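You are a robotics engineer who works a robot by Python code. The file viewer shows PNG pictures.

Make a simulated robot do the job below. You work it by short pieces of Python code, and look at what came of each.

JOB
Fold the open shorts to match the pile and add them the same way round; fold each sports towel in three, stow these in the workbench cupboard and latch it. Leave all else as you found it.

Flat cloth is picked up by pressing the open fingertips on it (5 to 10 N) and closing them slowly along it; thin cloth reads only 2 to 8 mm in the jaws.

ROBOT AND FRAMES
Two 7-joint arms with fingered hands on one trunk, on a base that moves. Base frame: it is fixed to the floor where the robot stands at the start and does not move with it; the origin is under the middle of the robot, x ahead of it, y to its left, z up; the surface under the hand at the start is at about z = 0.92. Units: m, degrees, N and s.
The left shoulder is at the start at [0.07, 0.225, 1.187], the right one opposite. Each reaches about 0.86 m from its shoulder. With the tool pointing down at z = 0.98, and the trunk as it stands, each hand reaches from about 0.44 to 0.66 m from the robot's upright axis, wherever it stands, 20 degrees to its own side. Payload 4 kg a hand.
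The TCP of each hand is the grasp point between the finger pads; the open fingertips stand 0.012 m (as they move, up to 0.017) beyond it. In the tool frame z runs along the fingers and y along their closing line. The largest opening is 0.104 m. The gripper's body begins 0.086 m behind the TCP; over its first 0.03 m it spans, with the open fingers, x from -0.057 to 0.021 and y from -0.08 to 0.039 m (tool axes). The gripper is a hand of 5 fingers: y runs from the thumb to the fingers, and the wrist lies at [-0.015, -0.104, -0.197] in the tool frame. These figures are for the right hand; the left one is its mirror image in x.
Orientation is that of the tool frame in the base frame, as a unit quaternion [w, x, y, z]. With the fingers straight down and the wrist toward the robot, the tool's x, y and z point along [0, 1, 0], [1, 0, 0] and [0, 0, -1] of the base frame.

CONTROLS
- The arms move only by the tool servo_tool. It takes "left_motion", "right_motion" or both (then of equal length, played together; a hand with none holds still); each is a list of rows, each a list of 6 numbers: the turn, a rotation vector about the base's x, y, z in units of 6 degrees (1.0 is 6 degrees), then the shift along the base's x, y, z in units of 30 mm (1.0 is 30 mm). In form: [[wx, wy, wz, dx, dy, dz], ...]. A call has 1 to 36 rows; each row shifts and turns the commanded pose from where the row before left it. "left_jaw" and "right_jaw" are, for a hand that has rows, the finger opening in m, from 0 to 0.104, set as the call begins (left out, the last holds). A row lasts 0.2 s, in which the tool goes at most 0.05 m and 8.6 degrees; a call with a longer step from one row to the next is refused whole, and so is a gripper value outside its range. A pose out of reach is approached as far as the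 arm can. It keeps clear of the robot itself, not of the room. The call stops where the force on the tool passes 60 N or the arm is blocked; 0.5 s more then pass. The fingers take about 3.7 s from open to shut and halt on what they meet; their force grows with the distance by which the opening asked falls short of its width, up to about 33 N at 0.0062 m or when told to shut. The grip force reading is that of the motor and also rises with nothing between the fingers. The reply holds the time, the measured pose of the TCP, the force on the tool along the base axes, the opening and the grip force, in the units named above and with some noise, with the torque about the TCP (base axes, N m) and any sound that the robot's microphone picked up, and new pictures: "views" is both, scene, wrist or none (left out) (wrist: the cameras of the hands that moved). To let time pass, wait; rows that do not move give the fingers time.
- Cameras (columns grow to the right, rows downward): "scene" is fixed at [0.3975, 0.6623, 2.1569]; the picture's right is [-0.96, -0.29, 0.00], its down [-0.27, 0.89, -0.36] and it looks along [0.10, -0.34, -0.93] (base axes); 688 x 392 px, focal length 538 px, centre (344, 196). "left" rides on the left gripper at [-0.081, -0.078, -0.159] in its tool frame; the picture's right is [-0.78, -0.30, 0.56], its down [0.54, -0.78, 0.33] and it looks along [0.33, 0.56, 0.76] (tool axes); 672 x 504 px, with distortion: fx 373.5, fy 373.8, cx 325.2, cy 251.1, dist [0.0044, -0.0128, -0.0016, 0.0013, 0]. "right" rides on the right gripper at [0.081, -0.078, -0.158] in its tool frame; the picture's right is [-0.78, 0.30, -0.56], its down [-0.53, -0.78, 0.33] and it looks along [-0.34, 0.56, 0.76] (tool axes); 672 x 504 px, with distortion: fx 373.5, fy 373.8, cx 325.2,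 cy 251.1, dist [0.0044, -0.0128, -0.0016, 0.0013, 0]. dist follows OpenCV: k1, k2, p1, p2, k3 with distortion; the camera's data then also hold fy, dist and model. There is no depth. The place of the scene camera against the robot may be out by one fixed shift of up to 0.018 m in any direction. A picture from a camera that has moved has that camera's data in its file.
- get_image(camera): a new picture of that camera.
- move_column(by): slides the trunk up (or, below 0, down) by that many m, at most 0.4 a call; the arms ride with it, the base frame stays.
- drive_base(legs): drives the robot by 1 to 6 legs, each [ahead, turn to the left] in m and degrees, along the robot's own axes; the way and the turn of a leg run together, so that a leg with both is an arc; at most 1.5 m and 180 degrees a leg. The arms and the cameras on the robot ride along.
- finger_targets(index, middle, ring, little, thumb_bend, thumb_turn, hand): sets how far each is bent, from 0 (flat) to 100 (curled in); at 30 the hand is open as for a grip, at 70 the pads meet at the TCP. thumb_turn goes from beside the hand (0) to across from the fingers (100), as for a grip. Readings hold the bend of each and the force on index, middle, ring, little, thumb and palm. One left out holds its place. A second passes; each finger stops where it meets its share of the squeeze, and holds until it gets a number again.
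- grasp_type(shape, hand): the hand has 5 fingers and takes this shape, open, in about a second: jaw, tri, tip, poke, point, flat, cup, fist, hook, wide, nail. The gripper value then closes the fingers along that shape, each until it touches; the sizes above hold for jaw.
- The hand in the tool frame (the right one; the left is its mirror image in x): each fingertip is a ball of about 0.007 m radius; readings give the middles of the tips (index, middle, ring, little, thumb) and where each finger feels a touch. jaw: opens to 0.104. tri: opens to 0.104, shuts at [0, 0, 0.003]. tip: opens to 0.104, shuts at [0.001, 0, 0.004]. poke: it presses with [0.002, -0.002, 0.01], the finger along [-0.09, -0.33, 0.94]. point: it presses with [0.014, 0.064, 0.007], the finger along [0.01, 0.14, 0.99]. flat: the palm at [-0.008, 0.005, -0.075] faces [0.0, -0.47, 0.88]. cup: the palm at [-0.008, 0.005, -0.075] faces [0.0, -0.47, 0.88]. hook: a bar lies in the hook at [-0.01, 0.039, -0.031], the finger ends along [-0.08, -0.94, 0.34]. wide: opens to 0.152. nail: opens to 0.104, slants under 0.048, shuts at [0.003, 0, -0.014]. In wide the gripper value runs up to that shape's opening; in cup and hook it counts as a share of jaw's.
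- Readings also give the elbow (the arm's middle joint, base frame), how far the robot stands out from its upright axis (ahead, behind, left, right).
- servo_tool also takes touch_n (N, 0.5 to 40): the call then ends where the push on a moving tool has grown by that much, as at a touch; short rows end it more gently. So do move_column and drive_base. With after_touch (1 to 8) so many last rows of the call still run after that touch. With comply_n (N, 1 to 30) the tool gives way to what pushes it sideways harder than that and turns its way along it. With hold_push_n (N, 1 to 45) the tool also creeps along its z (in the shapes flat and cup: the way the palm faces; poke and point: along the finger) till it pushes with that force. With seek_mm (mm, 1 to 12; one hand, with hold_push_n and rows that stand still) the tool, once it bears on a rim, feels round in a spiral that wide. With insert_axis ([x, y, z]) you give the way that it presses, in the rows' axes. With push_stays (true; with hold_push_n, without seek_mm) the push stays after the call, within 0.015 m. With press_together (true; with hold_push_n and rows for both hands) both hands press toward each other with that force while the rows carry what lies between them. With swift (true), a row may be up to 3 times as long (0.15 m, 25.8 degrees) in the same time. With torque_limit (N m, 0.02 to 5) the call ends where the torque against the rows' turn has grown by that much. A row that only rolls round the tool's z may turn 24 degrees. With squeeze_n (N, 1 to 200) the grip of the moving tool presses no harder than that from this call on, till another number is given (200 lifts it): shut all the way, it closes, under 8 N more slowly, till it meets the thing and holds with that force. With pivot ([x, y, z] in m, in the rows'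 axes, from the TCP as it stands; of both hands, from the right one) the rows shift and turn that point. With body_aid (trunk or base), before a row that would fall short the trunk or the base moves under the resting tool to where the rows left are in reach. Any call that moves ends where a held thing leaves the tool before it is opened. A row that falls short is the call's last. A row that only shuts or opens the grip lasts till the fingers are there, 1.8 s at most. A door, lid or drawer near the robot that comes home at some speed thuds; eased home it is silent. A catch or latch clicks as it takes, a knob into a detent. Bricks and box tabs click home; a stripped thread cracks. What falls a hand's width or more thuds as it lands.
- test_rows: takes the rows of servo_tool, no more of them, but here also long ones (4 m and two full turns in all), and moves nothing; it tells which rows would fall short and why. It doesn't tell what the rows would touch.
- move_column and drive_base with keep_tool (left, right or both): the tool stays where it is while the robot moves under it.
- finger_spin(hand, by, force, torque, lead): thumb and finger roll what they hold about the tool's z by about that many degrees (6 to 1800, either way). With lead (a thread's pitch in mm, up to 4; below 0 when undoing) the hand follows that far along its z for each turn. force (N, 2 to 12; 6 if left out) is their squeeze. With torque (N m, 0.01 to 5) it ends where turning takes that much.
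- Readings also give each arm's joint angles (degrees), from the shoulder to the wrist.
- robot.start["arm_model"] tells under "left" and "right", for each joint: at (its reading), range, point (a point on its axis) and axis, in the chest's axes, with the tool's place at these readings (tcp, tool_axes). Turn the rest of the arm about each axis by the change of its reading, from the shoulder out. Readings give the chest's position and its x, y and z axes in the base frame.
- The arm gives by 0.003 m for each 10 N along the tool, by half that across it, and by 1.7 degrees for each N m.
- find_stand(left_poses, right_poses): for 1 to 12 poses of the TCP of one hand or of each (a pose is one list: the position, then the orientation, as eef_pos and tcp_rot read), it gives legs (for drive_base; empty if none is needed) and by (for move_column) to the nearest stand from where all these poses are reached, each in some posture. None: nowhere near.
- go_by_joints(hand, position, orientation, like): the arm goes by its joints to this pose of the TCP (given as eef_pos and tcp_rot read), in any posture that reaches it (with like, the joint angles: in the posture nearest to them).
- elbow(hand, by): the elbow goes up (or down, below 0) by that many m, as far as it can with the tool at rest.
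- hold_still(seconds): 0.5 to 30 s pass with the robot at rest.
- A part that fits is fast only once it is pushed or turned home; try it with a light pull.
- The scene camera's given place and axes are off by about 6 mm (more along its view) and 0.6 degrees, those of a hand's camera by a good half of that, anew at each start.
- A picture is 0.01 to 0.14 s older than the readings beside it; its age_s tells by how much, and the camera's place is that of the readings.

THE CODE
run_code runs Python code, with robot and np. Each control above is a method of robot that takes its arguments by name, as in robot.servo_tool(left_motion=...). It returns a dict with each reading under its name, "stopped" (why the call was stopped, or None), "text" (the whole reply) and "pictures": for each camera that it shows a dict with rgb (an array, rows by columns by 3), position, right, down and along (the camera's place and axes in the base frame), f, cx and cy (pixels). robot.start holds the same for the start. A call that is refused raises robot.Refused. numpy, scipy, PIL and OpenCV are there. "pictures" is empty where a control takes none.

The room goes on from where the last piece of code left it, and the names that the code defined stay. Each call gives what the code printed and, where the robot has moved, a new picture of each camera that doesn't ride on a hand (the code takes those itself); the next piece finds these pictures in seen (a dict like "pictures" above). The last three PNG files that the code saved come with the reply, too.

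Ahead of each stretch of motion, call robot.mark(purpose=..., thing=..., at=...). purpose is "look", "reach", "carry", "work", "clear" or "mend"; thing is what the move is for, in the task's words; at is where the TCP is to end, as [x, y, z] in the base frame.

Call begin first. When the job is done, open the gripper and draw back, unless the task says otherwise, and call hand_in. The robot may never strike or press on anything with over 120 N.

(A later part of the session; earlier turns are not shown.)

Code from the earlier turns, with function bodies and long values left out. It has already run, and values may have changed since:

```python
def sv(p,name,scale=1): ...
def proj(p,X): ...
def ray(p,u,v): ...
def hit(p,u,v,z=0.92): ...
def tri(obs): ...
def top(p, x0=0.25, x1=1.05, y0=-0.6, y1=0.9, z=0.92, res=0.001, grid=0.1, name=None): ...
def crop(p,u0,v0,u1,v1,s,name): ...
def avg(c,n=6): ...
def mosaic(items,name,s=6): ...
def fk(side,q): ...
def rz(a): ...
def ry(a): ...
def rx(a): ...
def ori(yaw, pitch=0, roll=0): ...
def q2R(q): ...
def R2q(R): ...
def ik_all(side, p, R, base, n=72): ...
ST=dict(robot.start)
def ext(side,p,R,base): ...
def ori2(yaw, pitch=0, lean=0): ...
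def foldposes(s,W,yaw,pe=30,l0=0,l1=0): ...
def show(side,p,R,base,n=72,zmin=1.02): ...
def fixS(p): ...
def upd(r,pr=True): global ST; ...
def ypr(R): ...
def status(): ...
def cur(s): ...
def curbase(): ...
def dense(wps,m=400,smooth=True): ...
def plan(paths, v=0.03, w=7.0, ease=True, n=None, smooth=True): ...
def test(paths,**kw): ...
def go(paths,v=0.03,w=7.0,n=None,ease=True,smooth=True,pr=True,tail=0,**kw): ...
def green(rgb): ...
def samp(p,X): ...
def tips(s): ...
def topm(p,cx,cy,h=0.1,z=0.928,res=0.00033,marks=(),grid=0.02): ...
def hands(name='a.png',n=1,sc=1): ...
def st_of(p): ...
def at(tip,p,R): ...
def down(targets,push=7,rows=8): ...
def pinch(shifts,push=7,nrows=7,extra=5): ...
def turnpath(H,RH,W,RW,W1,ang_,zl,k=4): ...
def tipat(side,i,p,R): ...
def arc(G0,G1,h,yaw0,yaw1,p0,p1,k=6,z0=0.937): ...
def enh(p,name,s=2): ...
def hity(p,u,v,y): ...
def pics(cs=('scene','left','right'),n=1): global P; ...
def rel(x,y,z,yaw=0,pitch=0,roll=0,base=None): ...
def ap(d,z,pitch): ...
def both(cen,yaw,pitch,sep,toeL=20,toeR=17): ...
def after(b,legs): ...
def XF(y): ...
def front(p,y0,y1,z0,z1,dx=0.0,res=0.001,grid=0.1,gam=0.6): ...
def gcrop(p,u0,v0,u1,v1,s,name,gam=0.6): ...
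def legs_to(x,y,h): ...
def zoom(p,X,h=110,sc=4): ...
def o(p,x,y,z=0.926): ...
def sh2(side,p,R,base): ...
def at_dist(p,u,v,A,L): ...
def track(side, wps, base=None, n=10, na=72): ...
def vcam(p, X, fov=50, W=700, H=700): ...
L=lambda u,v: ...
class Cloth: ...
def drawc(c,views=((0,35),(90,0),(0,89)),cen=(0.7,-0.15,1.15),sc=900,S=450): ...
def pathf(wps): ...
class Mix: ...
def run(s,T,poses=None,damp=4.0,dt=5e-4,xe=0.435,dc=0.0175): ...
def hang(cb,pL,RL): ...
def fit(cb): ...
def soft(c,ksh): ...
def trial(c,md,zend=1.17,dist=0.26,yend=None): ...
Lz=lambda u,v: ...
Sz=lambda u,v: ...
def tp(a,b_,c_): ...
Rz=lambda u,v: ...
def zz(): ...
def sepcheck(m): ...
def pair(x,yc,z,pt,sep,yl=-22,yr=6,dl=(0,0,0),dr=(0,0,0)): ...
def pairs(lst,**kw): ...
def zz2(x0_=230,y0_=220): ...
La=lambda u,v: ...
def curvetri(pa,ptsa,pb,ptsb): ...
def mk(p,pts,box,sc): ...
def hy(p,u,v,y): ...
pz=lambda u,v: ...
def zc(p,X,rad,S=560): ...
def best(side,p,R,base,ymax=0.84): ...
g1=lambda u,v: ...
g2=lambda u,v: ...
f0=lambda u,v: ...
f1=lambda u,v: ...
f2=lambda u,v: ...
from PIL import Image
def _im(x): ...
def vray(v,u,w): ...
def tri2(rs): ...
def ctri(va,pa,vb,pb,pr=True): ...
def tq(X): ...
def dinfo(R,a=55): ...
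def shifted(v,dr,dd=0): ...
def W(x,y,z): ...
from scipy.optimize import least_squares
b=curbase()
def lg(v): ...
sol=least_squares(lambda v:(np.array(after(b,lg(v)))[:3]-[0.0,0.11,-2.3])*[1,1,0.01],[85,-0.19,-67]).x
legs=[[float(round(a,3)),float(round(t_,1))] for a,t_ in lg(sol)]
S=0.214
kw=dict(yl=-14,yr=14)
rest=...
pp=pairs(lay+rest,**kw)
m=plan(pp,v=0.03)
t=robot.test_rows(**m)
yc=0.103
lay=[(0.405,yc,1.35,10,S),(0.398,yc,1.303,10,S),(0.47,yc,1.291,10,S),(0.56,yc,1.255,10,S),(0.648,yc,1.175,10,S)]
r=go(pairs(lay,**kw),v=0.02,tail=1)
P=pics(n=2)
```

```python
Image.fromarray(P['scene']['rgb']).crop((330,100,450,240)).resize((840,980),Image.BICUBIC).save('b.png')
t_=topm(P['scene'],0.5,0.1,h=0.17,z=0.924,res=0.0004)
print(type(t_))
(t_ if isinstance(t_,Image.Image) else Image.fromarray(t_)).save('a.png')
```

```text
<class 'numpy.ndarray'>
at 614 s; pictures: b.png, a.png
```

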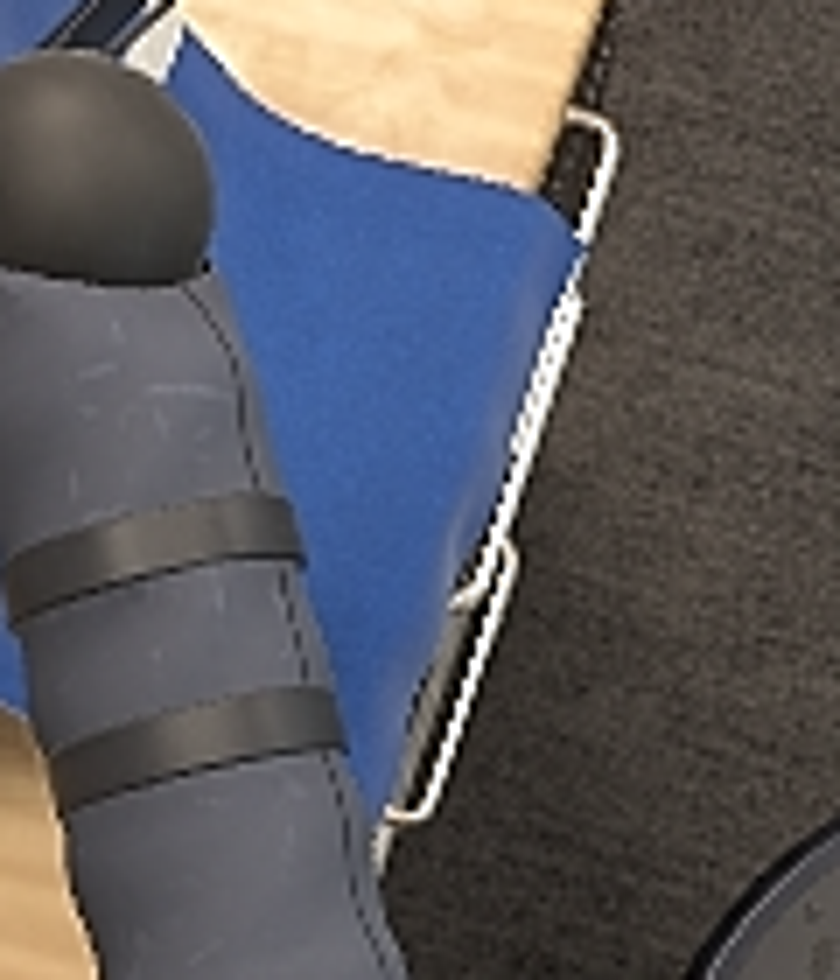

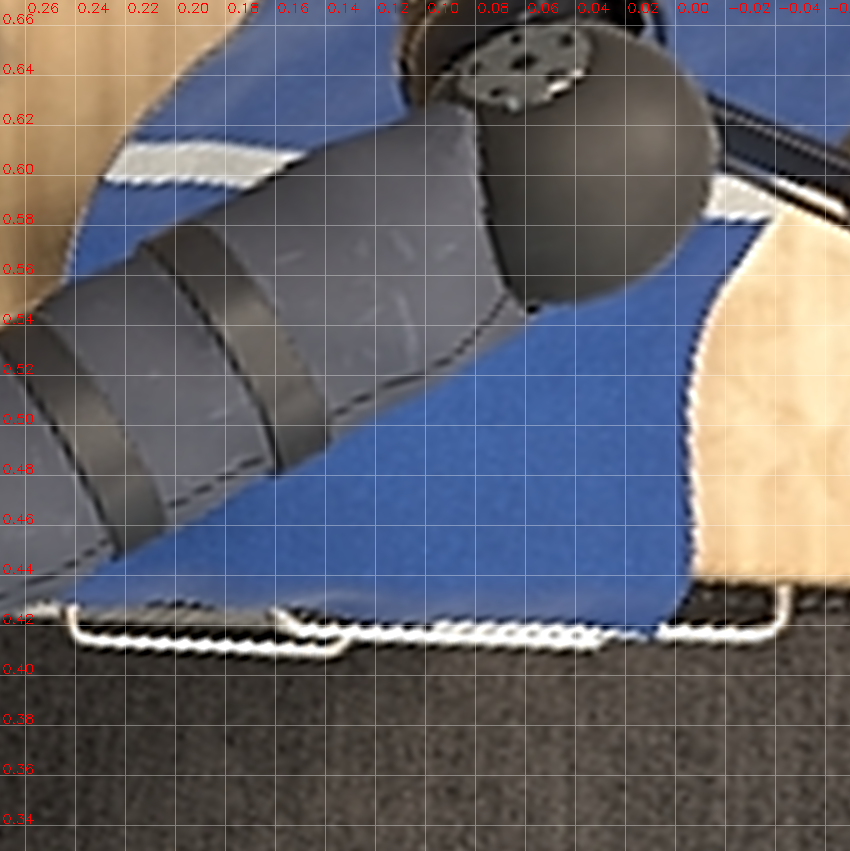

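```python
rest=[(0.712,yc,1.11,10,S),(0.771,yc,1.043,10,S)]
robot.mark(purpose='work',thing='blue sports towel (first fold)',at=[0.603,yc,0.952])
r=go(pairs(rest,**kw),v=0.022)
P1_=pics(('scene',),n=1)
back=[(0.732,yc,1.04,16,S),(0.665,yc,1.012,26,S),(0.622,yc,0.976,34,S),(0.604,yc,0.953,38,S)]
r=go(pairs(back,**kw),v=0.02,tail=1)
P=pics(n=2)
hands('a.png')
Image.fromarray(np.hstack([topm(P1_['scene'],0.6,0.1,h=0.22,z=0.924,res=0.0006),topm(P['scene'],0.6,0.1,h=0.22,z=0.928,res=0.0006)])).save('b.png')
```

```text
t 616.7 stopped: None base [0.0058, 0.1112, 0.8] chest z 1.2824
  left [0.7752, 0.2027, 1.0436] z=[ 0.17 -0.05 -0.98] y=[ 0.95 -0.28  0.18] F [-1.3, -0.5, -0.4] open 0.0 gf 33.1 ff [0.1, 0.0, 0.1, 0.0, 0.0, 0.0] q [79, 18, -80, 57, 57, -46, 29] elb [0.387, 0.426, 1.226]
  right [0.7671, -0.0104, 1.0427] z=[ 0.17  0.03 -0.99] y=[0.96 0.2  0.17] F [0.8, -1.3, 4.3] open 0.0 gf 32.7 ff [0.1, 0.1, 0.0, 0.0, 0.0, 0.0] q [80, 26, -83, 65, 53, -48, 39] elb [0.385, -0.236, 1.231]
t 620.0 stopped: None base [0.0058, 0.1112, 0.8] chest z 1.283
  left [0.6083, 0.21, 0.9531] z=[ 0.59 -0.17 -0.79] y=[ 0.76 -0.22  0.61] F [-1.2, 1.2, -1.2] open 0.0 gf 33.2 ff [0.0, 0.1, 0.1, 0.1, 0.1, 0.0] q [42, 41, -73, 105, -22, -44, 83] elb [0.251, 0.539, 1.093]
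  right [0.5992, -0.0042, 0.9528] z=[ 0.6   0.12 -0.79] y=[0.77 0.16 0.62] F [1.6, 0.3, 2.0] open 0.0 gf 32.8 ff [0.0, 0.0, 0.0, 0.0, 0.0, 0.0] q [46, 45, -81, 109, -26, -54, 92] elb [0.266, -0.33, 1.113]
at 620 s; pictures: scene, a.png, b.png
```

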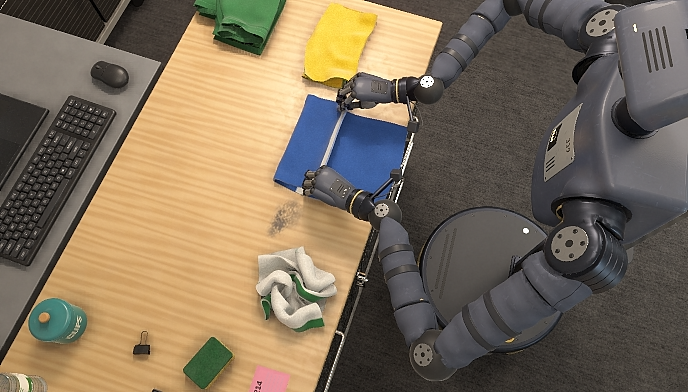

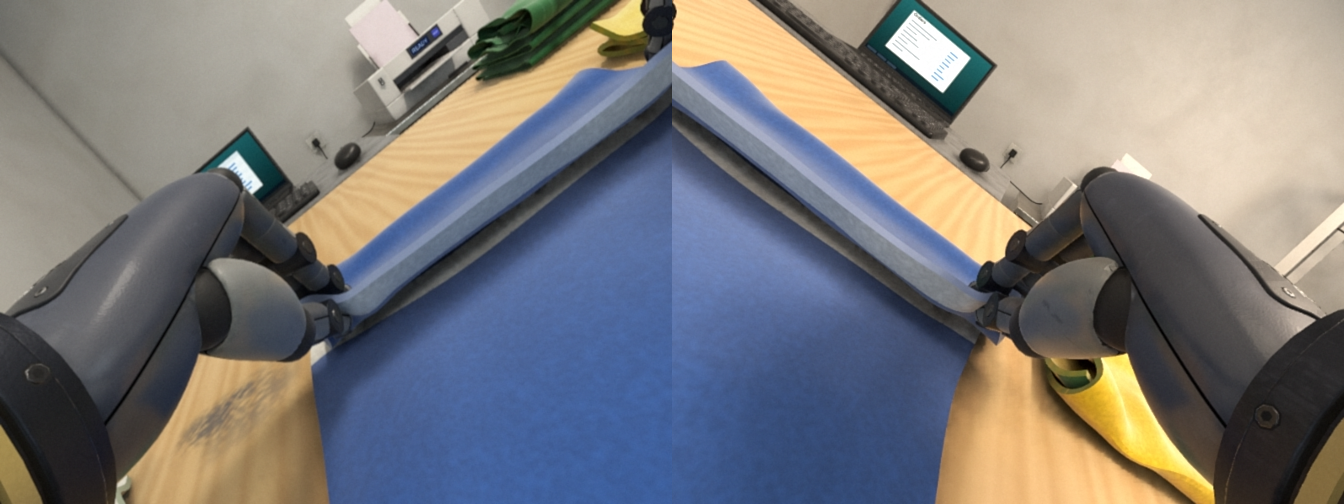

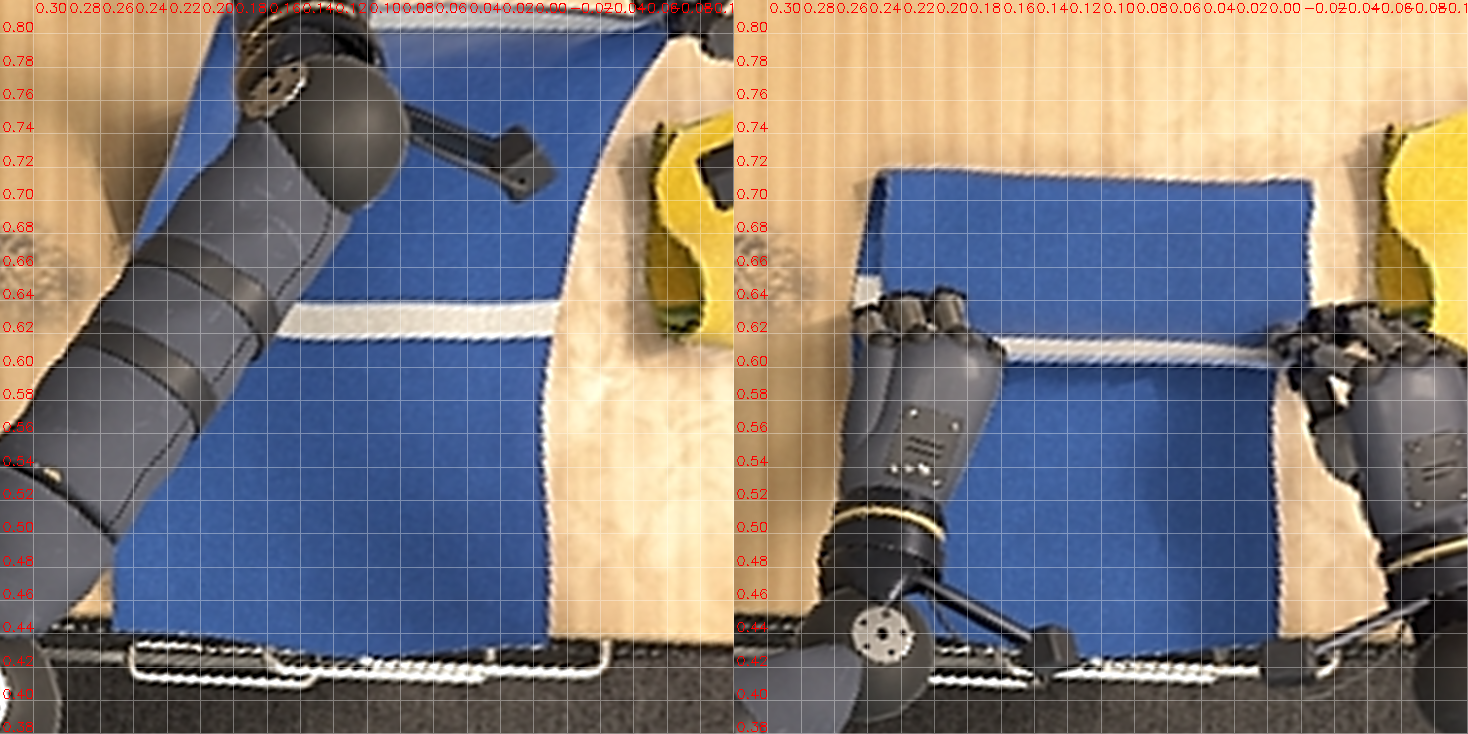

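```python
b=curbase()
for pt in (35,45,50,55,60):
    s=''
    for yw in (0,10,20):
        s+=' | yaw %d L %s R %s'%(yw,sh2('left',np.array([0.44,0.22,0.915]),ori(-2.3-yw,pt),b),sh2('right',np.array([0.43,0.025,0.915]),ori(-2.3+yw,pt),b))
    print(pt,s)
Image.fromarray(front(P['scene'],-0.2,0.4,0.6,0.95,dx=-0.03)).save('b.png') if isinstance(front(P['scene'],-0.2,0.4,0.6,0.95),np.ndarray) else None
```

```text
35  | yaw 0 L m19 e0.33 R m19 e0.33 | yaw 10 L m18 e0.33 R m17 e0.32 | yaw 20 L m18 e0.33 R m17 e0.32
45  | yaw 0 L m23 e0.35 R m24 e0.36 | yaw 10 L m22 e0.35 R m22 e0.35 | yaw 20 L m23 e0.35 R m22 e0.34
50  | yaw 0 L m27 e0.37 R m28 e0.37 | yaw 10 L m26 e0.36 R m25 e0.36 | yaw 20 L m26 e0.36 R m25 e0.36
55  | yaw 0 L m30 e0.38 R m31 e0.39 | yaw 10 L m29 e0.38 R m29 e0.38 | yaw 20 L m29 e0.38 R m28 e0.37
60  | yaw 0 L m34 e0.40 R m33 e0.40 | yaw 10 L m33 e0.39 R m33 e0.39 | yaw 20 L m33 e0.40 R m32 e0.39
at 620 s; pictures: b.png
```

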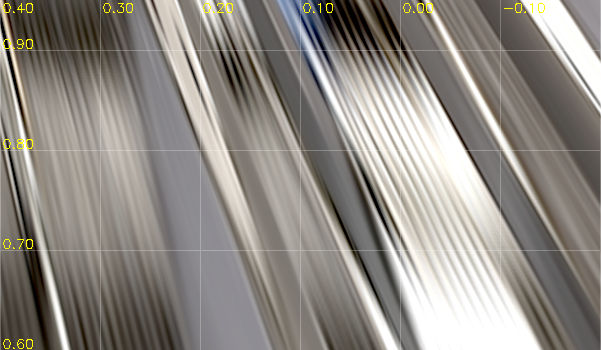

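```python
r=go(pairs([(0.604,0.113,0.951,38,S)],**kw),n=3)
robot.mark(purpose='clear',thing='blue sports towel',at=[0.55,0.115,0.965])
m=plan(pairs([(0.60,0.113,0.952,39,S),(0.575,0.115,0.957,42,S),(0.545,0.118,0.968,45,S)],**kw),n=7)
z3=[[0.0]*6]*4
r=robot.servo_tool(left_motion=z3+[list(x) for x in m['left_motion']],right_motion=z3+[list(x) for x in m['right_motion']],left_jaw=0.032,right_jaw=0.032); upd(r)
P=pics(n=2)
hands('a.png')
Image.fromarray(topm(P['scene'],0.58,0.11,h=0.2,z=0.928,res=0.0005)).save('b.png')
```

```text
t 620.9 stopped: None base [0.0058, 0.1112, 0.8] chest z 1.2831
  left [0.6082, 0.2198, 0.9509] z=[ 0.59 -0.17 -0.79] y=[ 0.75 -0.22  0.62] F [-0.5, -1.1, -2.0] open 0.0 gf 32.8 ff [0.0, 0.1, 0.0, 0.0, 0.0, 0.0] q [41, 42, -72, 105, -24, -42, 84] elb [0.244, 0.545, 1.092]
  right [0.5999, 0.0057, 0.9511] z=[ 0.61  0.12 -0.79] y=[0.77 0.15 0.62] F [0.6, -1.0, 2.0] open 0.0 gf 33.1 ff [0.1, 0.1, 0.0, 0.0, 0.1, 0.1] q [46, 43, -81, 108, -26, -54, 92] elb [0.27, -0.323, 1.108]
t 624.2 stopped: None base [0.0058, 0.1112, 0.8] chest z 1.2832
  left [0.5489, 0.2269, 0.9686] z=[ 0.68 -0.2  -0.71] y=[ 0.68 -0.2   0.71] F [-0.6, -0.1, -3.9] open 0.035 gf 0.0 ff [0.1, 0.0, 0.0, 0.0, 0.0, 0.1] q [31, 48, -70, 116, -40, -47, 92] elb [0.198, 0.568, 1.084]
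  right [0.5408, 0.0131, 0.9681] z=[ 0.69  0.15 -0.71] y=[0.7  0.15 0.7 ] F [2.3, -0.4, 1.0] open 0.0323 gf 0.0 ff [0.0, 0.0, 0.0, 0.0, 0.1, 0.0] q [39, 46, -82, 119, -40, -62, 95] elb [0.24, -0.336, 1.095]
at 624 s; pictures: scene, a.png, b.png
```

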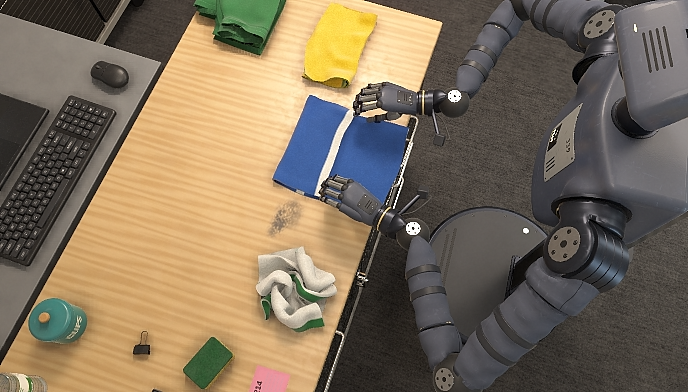

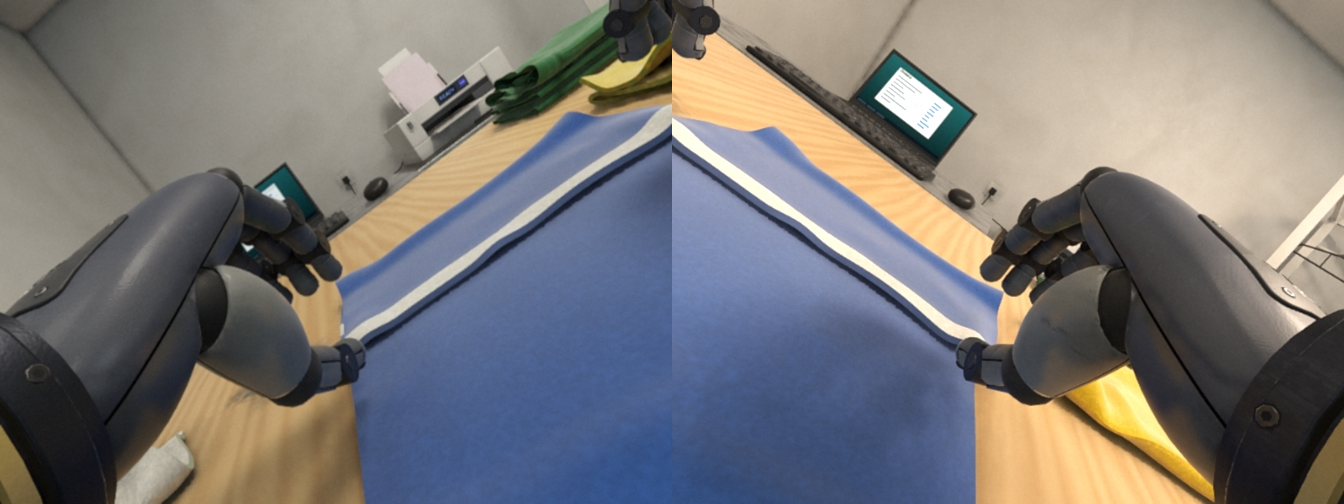

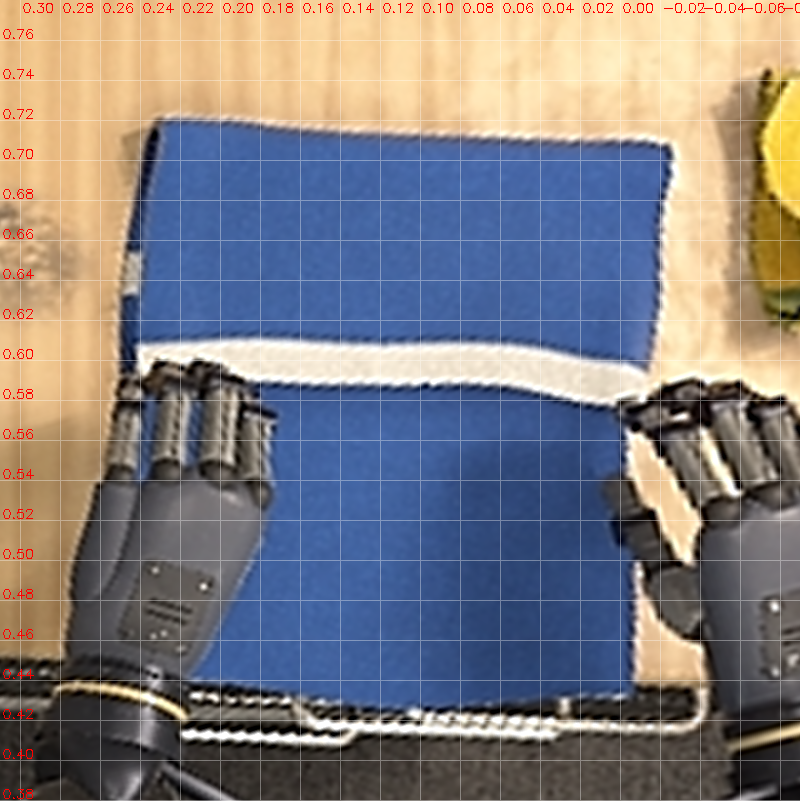

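```python
yc=0.1165; S2=0.205; kw2=dict(yl=-8,yr=8)
robot.mark(purpose='reach',thing='near edge of the blue sports towel',at=[0.441,0.123,0.914])
r=go(pairs([(0.475,yc,0.964,48,0.208),(0.436,yc,0.95,50,S2),(0.44,yc,0.921,50,S2)],**kw2),v=0.018,tail=2,left_jaw=0.04,right_jaw=0.04)
print(np.array(tips('left')),np.array(tips('right')))
P=pics(n=2)
hands('a.png')
```

```text
t 626.7 stopped: None base [0.0058, 0.1112, 0.8] chest z 1.2824
  left [0.4443, 0.2257, 0.92] z=[ 0.76 -0.14 -0.64] y=[ 0.63 -0.12  0.77] F [-1.7, 0.8, -2.6] open 0.0409 gf 0.2 ff [0.1, 0.2, 0.0, 0.0, 0.0, 0.1] q [15, 47, -77, 120, -68, -63, 102] elb [0.137, 0.563, 1.052]
  right [0.4362, 0.021, 0.9211] z=[ 0.76  0.08 -0.64] y=[0.64 0.06 0.77] F [-1.2, 0.2, 1.1] open 0.0396 gf 0.1 ff [0.0, 0.0, 0.1, 0.0, 0.1, 0.0] q [23, 41, -89, 119, -65, -80, 100] elb [0.189, -0.315, 1.042]
[[0.463  0.2161 0.9381]
 [0.4653 0.233  0.9391]
 [0.4673 0.2502 0.9397]
 [0.4619 0.2661 0.9495]
 [0.4296 0.2287 0.8971]] [[ 0.4552  0.0289  0.9397]
 [ 0.4573  0.0121  0.9387]
 [ 0.457  -0.005   0.9426]
 [ 0.4496 -0.0203  0.9509]
 [ 0.4207  0.0195  0.8979]]
at 627 s; pictures: scene, a.png
```

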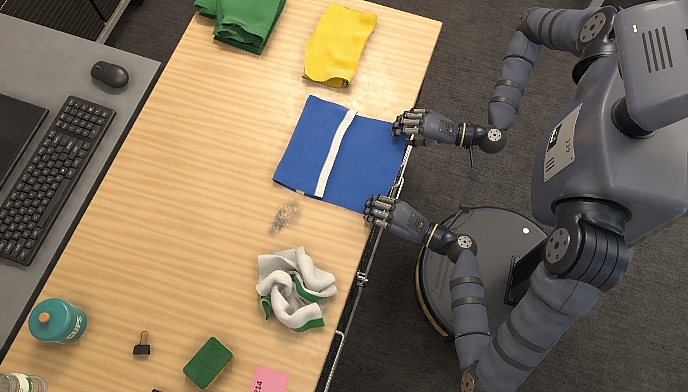

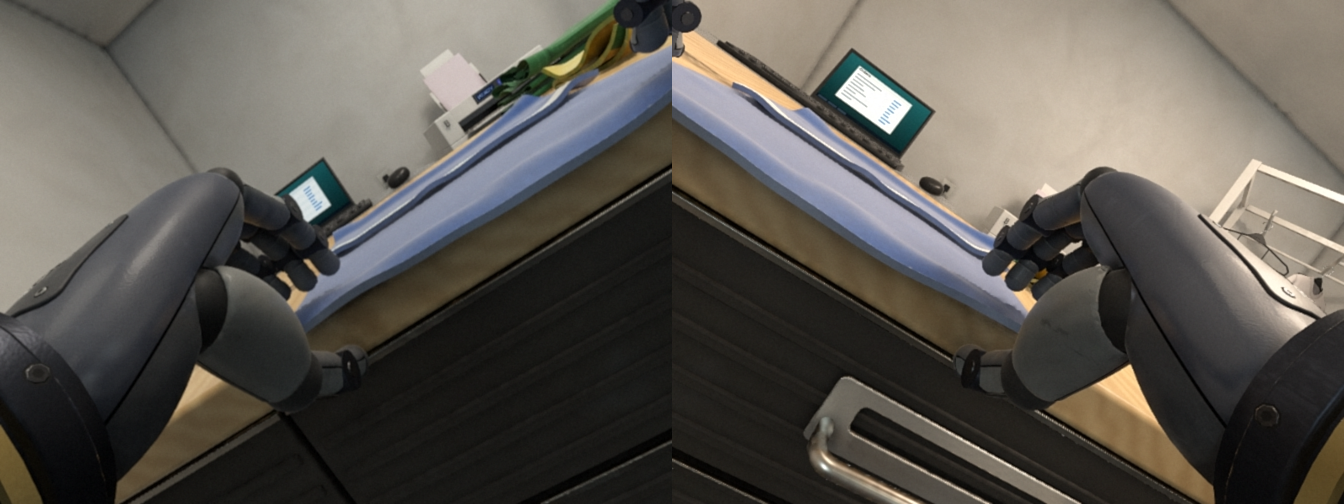

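```python
robot.mark(purpose='work',thing='near edge of the blue sports towel',at=[0.426,0.123,0.9125])
r=go(pairs([(0.441,yc,0.9125,50,S2)],**kw2),n=3,tail=2)
fl,fr=ST['left_contact_force'],ST['right_contact_force']; print(ST['left_finger forces'],ST['right_finger forces'])
```

```text
t 627.8 stopped: None base [0.0058, 0.1112, 0.8] chest z 1.2824
  left [0.4449, 0.2256, 0.9133] z=[ 0.76 -0.14 -0.64] y=[ 0.63 -0.12  0.77] F [-1.5, 0.7, -2.2] open 0.0409 gf 0.0 ff [0.1, 0.0, 0.1, 0.1, 0.0, 0.1] q [15, 46, -77, 118, -69, -62, 104] elb [0.137, 0.561, 1.05]
  right [0.4366, 0.02, 0.9127] z=[ 0.76  0.08 -0.64] y=[0.64 0.06 0.77] F [-1.1, 1.4, 2.6] open 0.0396 gf 0.1 ff [0.1, 0.0, 0.0, 0.0, 0.0, 0.0] q [23, 41, -89, 118, -66, -79, 102] elb [0.188, -0.314, 1.041]
[0.1, 0.0, 0.1, 0.1, 0.0, 0.1] [0.1, 0.0, 0.0, 0.0, 0.0, 0.0]
at 628 s; pictures: scene
```

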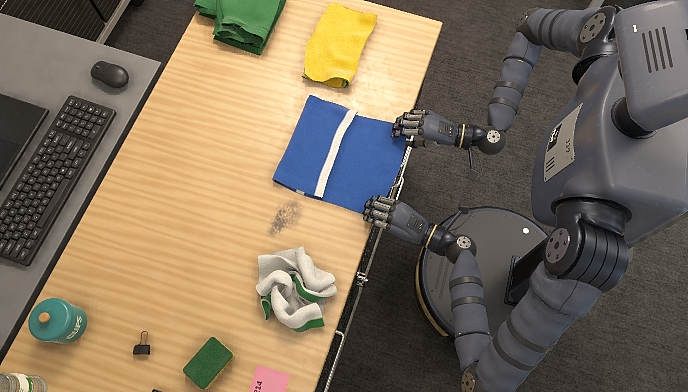

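```python
r=go(pairs([(0.441,yc,0.909,50,S2)],**kw2),n=1,tail=2)
print(ST['left_finger forces'],ST['right_finger forces'],np.array(tips('left'))[:3,2],np.array(tips('right'))[:3,2])
```

```text
t 628.9 stopped: None base [0.0058, 0.1112, 0.8] chest z 1.2824
  left [0.4445, 0.2251, 0.9112] z=[ 0.75 -0.13 -0.64] y=[ 0.63 -0.11  0.77] F [-2.7, 0.7, 1.8] open 0.0403 gf 0.1 ff [0.1, 0.0, 0.0, 0.0, 0.0, 0.1] q [14, 46, -76, 118, -69, -63, 104] elb [0.136, 0.559, 1.047]
  right [0.4365, 0.0203, 0.9102] z=[ 0.76  0.07 -0.64] y=[0.64 0.06 0.77] F [-0.2, 1.0, 6.2] open 0.0406 gf 0.0 ff [0.1, 0.0, 0.0, 0.0, 0.1, 0.0] q [23, 41, -89, 117, -65, -79, 102] elb [0.188, -0.313, 1.04]
[0.1, 0.0, 0.0, 0.0, 0.0, 0.1] [0.1, 0.0, 0.0, 0.0, 0.1, 0.0] [0.9294 0.9298 0.9308] [0.9297 0.93   0.9317]
at 629 s; pictures: scene
```

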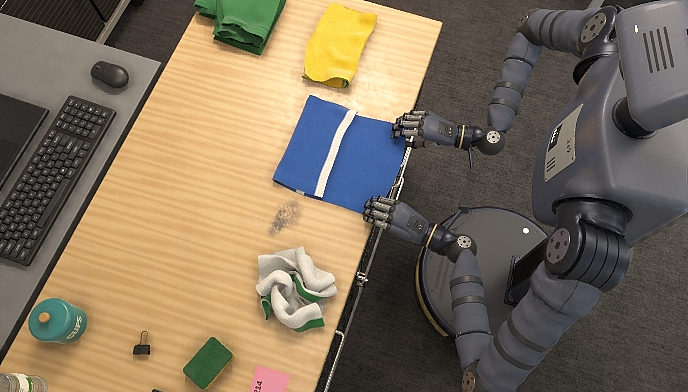

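```python
r=go(pairs([(0.427,yc,0.909,50,S2)],**kw2),n=5,tail=1)
P=pics(n=2)
hands('a.png')
Image.fromarray(topm(P['scene'],0.58,0.11,h=0.2,z=0.925,res=0.0005)).save('b.png')
```

```text
t 630.6 stopped: None base [0.0058, 0.1112, 0.8] chest z 1.2826
  left [0.4333, 0.2256, 0.9107] z=[ 0.76 -0.14 -0.63] y=[ 0.62 -0.11  0.77] F [2.0, 0.8, 4.6] open 0.0419 gf 0.0 ff [0.0, 0.0, 0.1, 0.1, 0.0, 0.0] q [13, 46, -77, 118, -72, -64, 105] elb [0.13, 0.561, 1.048]
  right [0.4242, 0.0219, 0.9102] z=[ 0.76  0.08 -0.64] y=[0.64 0.07 0.77] F [2.7, 0.4, 7.6] open 0.0403 gf 0.0 ff [0.0, 0.0, 0.0, 0.0, 0.0, 0.1] q [22, 41, -91, 118, -67, -80, 102] elb [0.186, -0.314, 1.04]
at 631 s; pictures: scene, a.png, b.png
```

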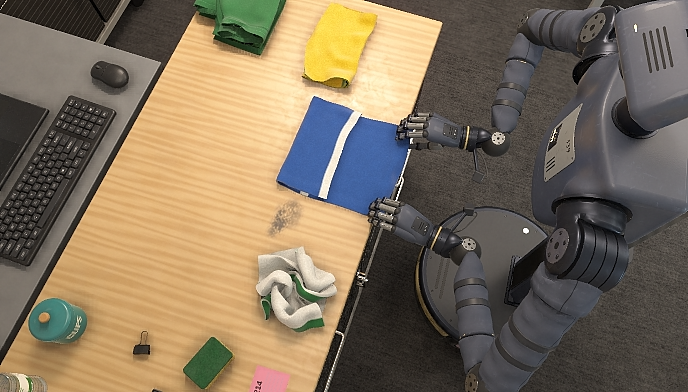

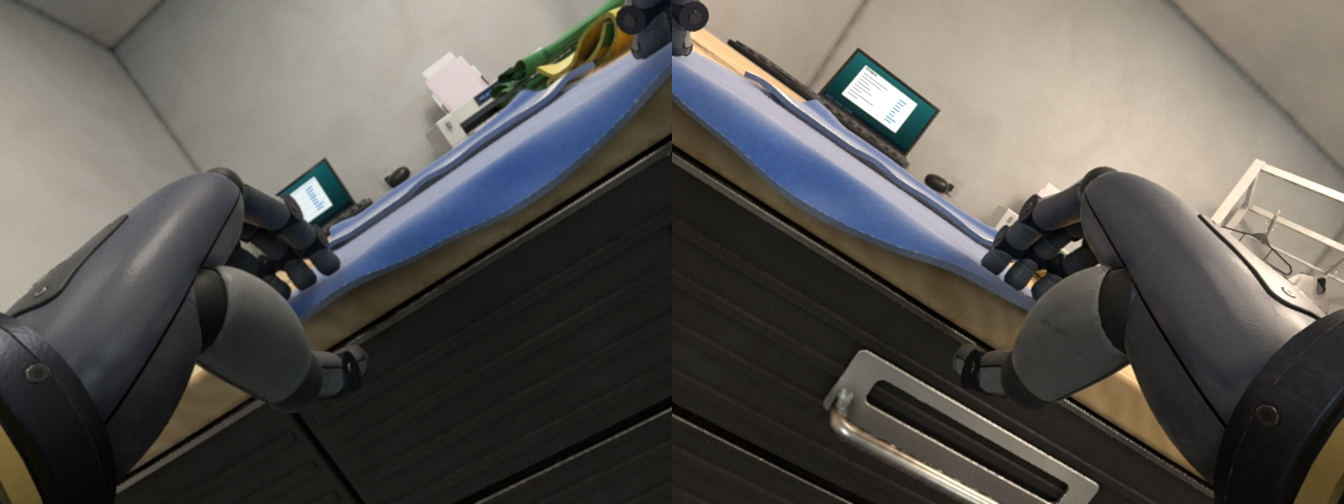

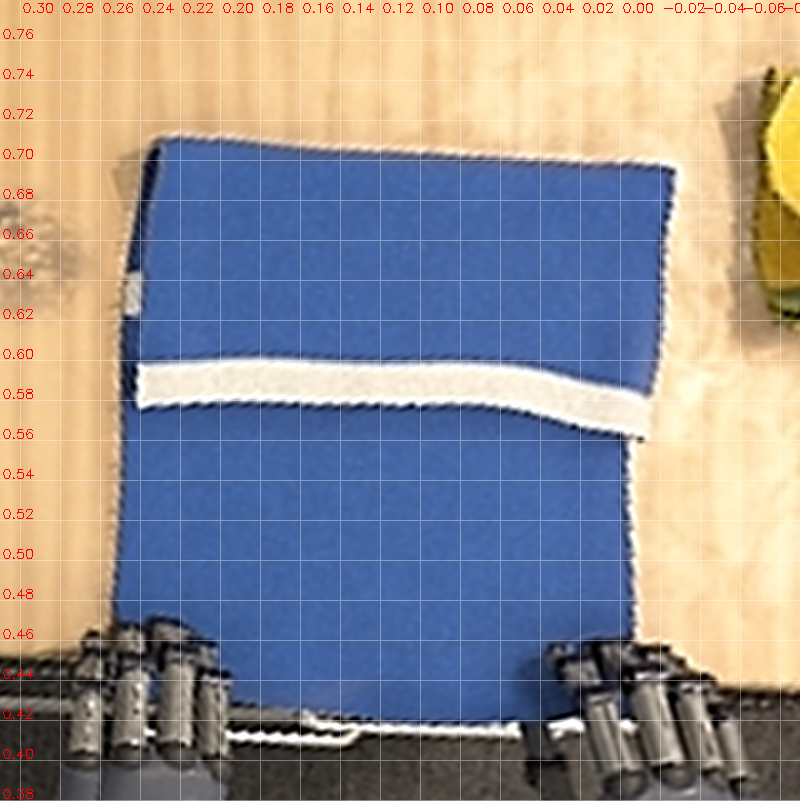

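```python
robot.mark(purpose='reach',thing='near edge of the blue sports towel',at=[0.445,0.123,0.941])
r=go(pairs([(0.436,yc,0.917,50,S2),(0.440,yc,0.926,50,S2),(0.441,yc,0.934,50,S2),(0.445,yc,0.941,50,S2)],**kw2),n=7,ease=False,tail=2,left_jaw=0.0,right_jaw=0.0)
P=pics(n=2)
hands('a.png')
vs=[zc(P[c],cur(c)[0],0.05,560) for c in ('left','right')]
Image.fromarray(np.hstack([_im(i) for i in vs])).save('b.png')
```

```text
t 632.9 stopped: None base [0.0057, 0.1112, 0.9] chest z 1.2825
  left [0.4444, 0.2254, 0.9371] z=[ 0.74 -0.14 -0.66] y=[ 0.64 -0.12  0.75] F [-6.0, 0.8, -4.9] open 0.0267 gf 4.5 ff [0.0, 0.0, 0.0, 0.0, 5.5, 0.0] q [15, 48, -75, 123, -64, -62, 99] elb [0.138, 0.568, 1.056]
  right [0.4365, 0.0204, 0.9378] z=[ 0.76  0.08 -0.65] y=[0.65 0.06 0.76] F [-3.3, -0.2, 0.0] open 0.0264 gf 5.0 ff [0.1, 0.1, 0.1, 0.0, 5.9, 0.1] q [24, 42, -88, 123, -62, -80, 98] elb [0.192, -0.319, 1.047]
at 639 s; pictures: scene, a.png, b.png
```

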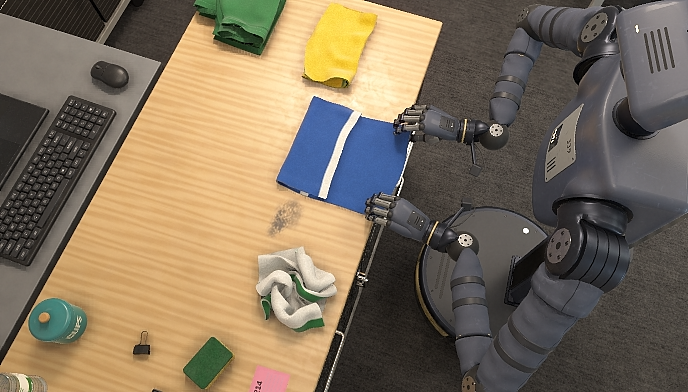

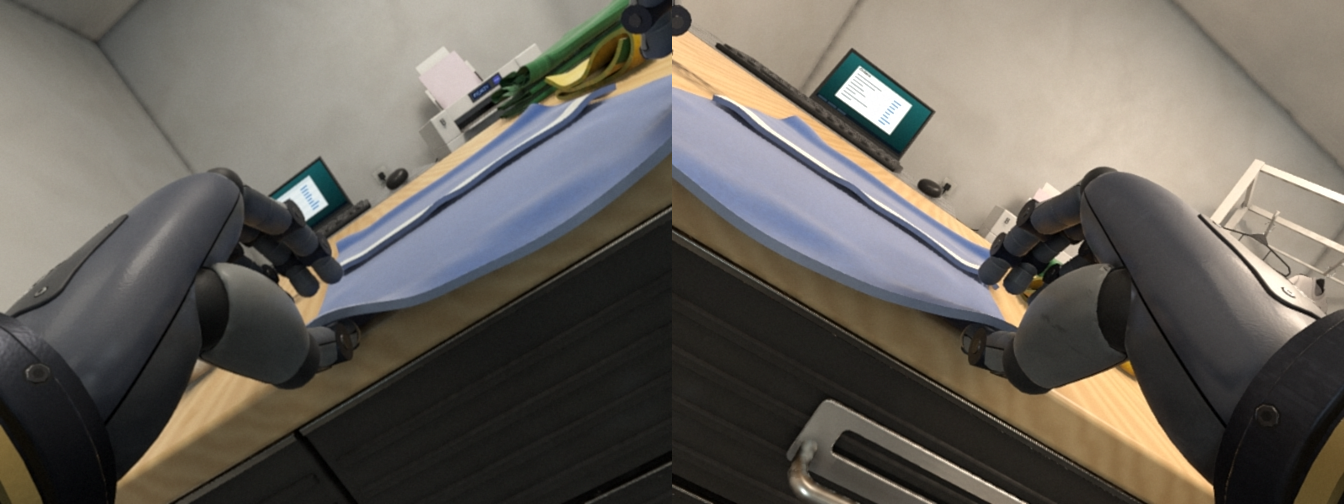

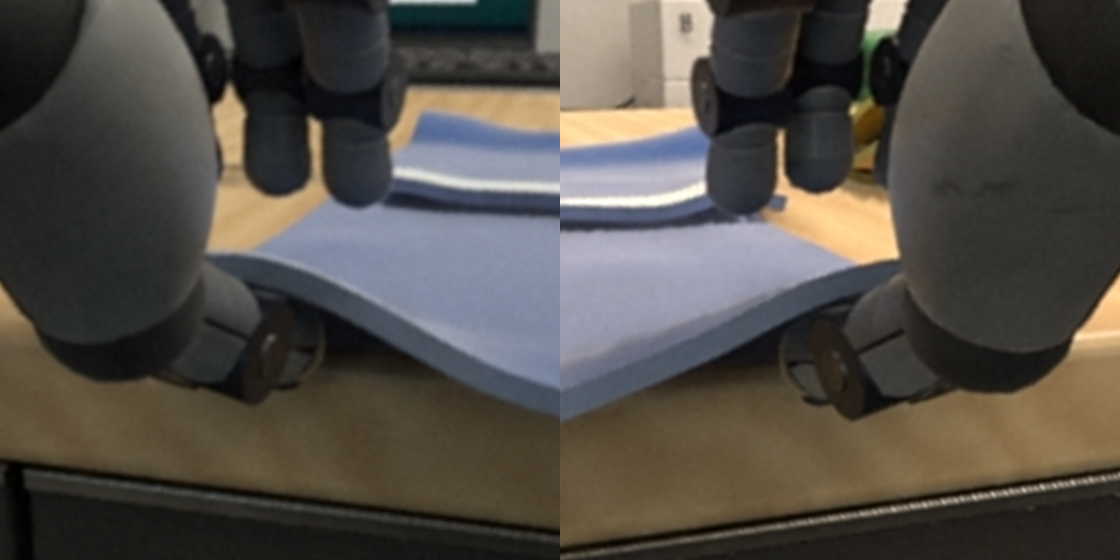

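```python
rows=[[0,0,0,-0.003/0.03,0,0.007/0.03],[0,0,0,0.001/0.03,0,0.007/0.03],[0,0,0,0.005/0.03,0,0.001/0.03],[0,0,0,0.003/0.03,0,0]]+[[0.0]*6]*4
r=robot.servo_tool(left_motion=rows,right_motion=rows,left_jaw=0.0,right_jaw=0.0); upd(r)
P=pics(n=2)
hands('a.png')
vs=[zc(P[c],cur(c)[0],0.05,560) for c in ('left','right')]
Image.fromarray(np.hstack([_im(i) for i in vs])).save('b.png')
```

```text
t 642.8 stopped: None base [0.0058, 0.1112, 0.8] chest z 1.2823
  left [0.4538, 0.2252, 0.9518] z=[ 0.74 -0.14 -0.65] y=[ 0.64 -0.12  0.76] F [-1.5, 0.7, -3.5] open 0.0 gf 28.6 ff [0.0, 0.1, 0.0, 0.0, 0.0, 0.0] q [18, 48, -75, 125, -61, -62, 97] elb [0.146, 0.57, 1.061]
  right [0.4462, 0.0197, 0.9532] z=[ 0.76  0.07 -0.65] y=[0.64 0.06 0.76] F [1.8, 0.0, 2.0] open 0.0 gf 22.5 ff [0.0, 0.1, 0.1, 0.0, 0.0, 0.0] q [26, 42, -88, 125, -60, -80, 96] elb [0.2, -0.321, 1.053]
at 643 s; pictures: scene, a.png, b.png
```

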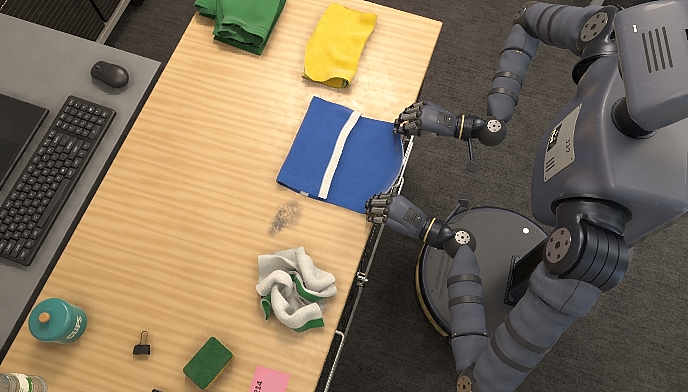

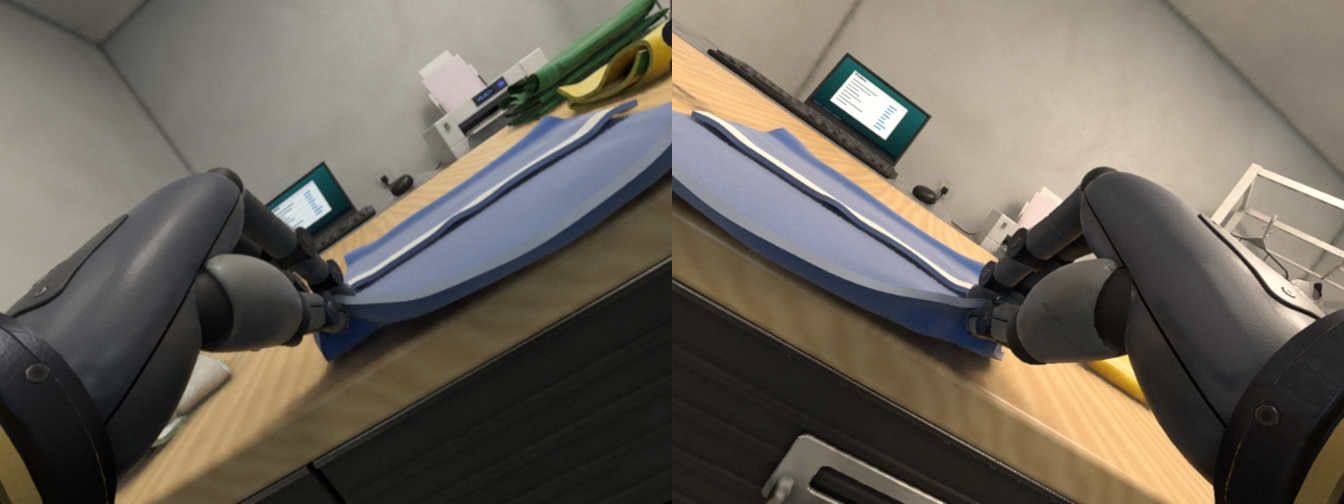

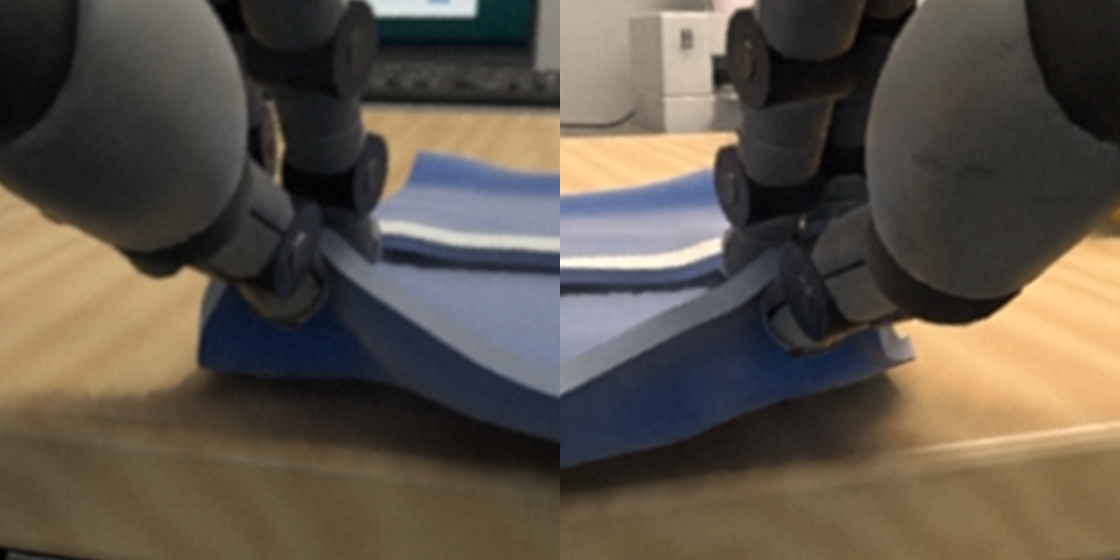

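```python
S3=0.209
f2=[(0.478,yc,0.992,40,S3),(0.525,yc,1.018,25,S3),(0.58,yc,1.022,10,S3),(0.632,yc,1.0,-5,S3),(0.665,yc,0.965,-18,S3)]
pp=pairs(f2,**kw2); m=plan(pp,v=0.018,w=6); t=robot.test_rows(**m); print(len(m['left_motion']),t['text'][:200])
if 'every row' in t['text']:
    robot.mark(purpose='work',thing='blue sports towel (second fold)',at=[0.665,0.114,0.965])
    r=go(pp,v=0.018,w=6,tail=1)
    P=pics(n=2)
    hands('a.png')
    Image.fromarray(topm(P['scene'],0.62,0.11,h=0.18,z=0.935,res=0.00045)).save('b.png')
```

```text
17 every row is in reach
left fingertips at the last pose, as now bent (base frame): [[0.672, 0.21, 0.958], [0.676, 0.231, 0.96], [0.674, 0.246, 0.964], [0.683, 0.259, 0.976], [0.666, 0.221, 0.962]]
righ
t 647.5 stopped: None base [0.0058, 0.1112, 0.8] chest z 1.2824
  left [0.6694, 0.2185, 0.9649] z=[-0.3   0.06 -0.95] y=[ 0.94 -0.17 -0.31] F [-1.2, 1.2, 2.2] open 0.0 gf 33.0 ff [0.0, 0.0, 0.1, 0.0, 0.0, 0.0] q [67, 15, -63, 59, 52, -78, 27] elb [0.375, 0.41, 1.167]
  right [0.6609, 0.0099, 0.9647] z=[-0.3  -0.03 -0.95] y=[ 0.95  0.1  -0.3 ] F [0.3, -1.6, 1.2] open 0.0 gf 32.7 ff [0.0, 0.1, 0.1, 0.0, 0.0, 0.0] q [66, 19, -64, 66, 51, -80, 36] elb [0.378, -0.2, 1.162]
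at 648 s; pictures: scene, a.png, b.png
```

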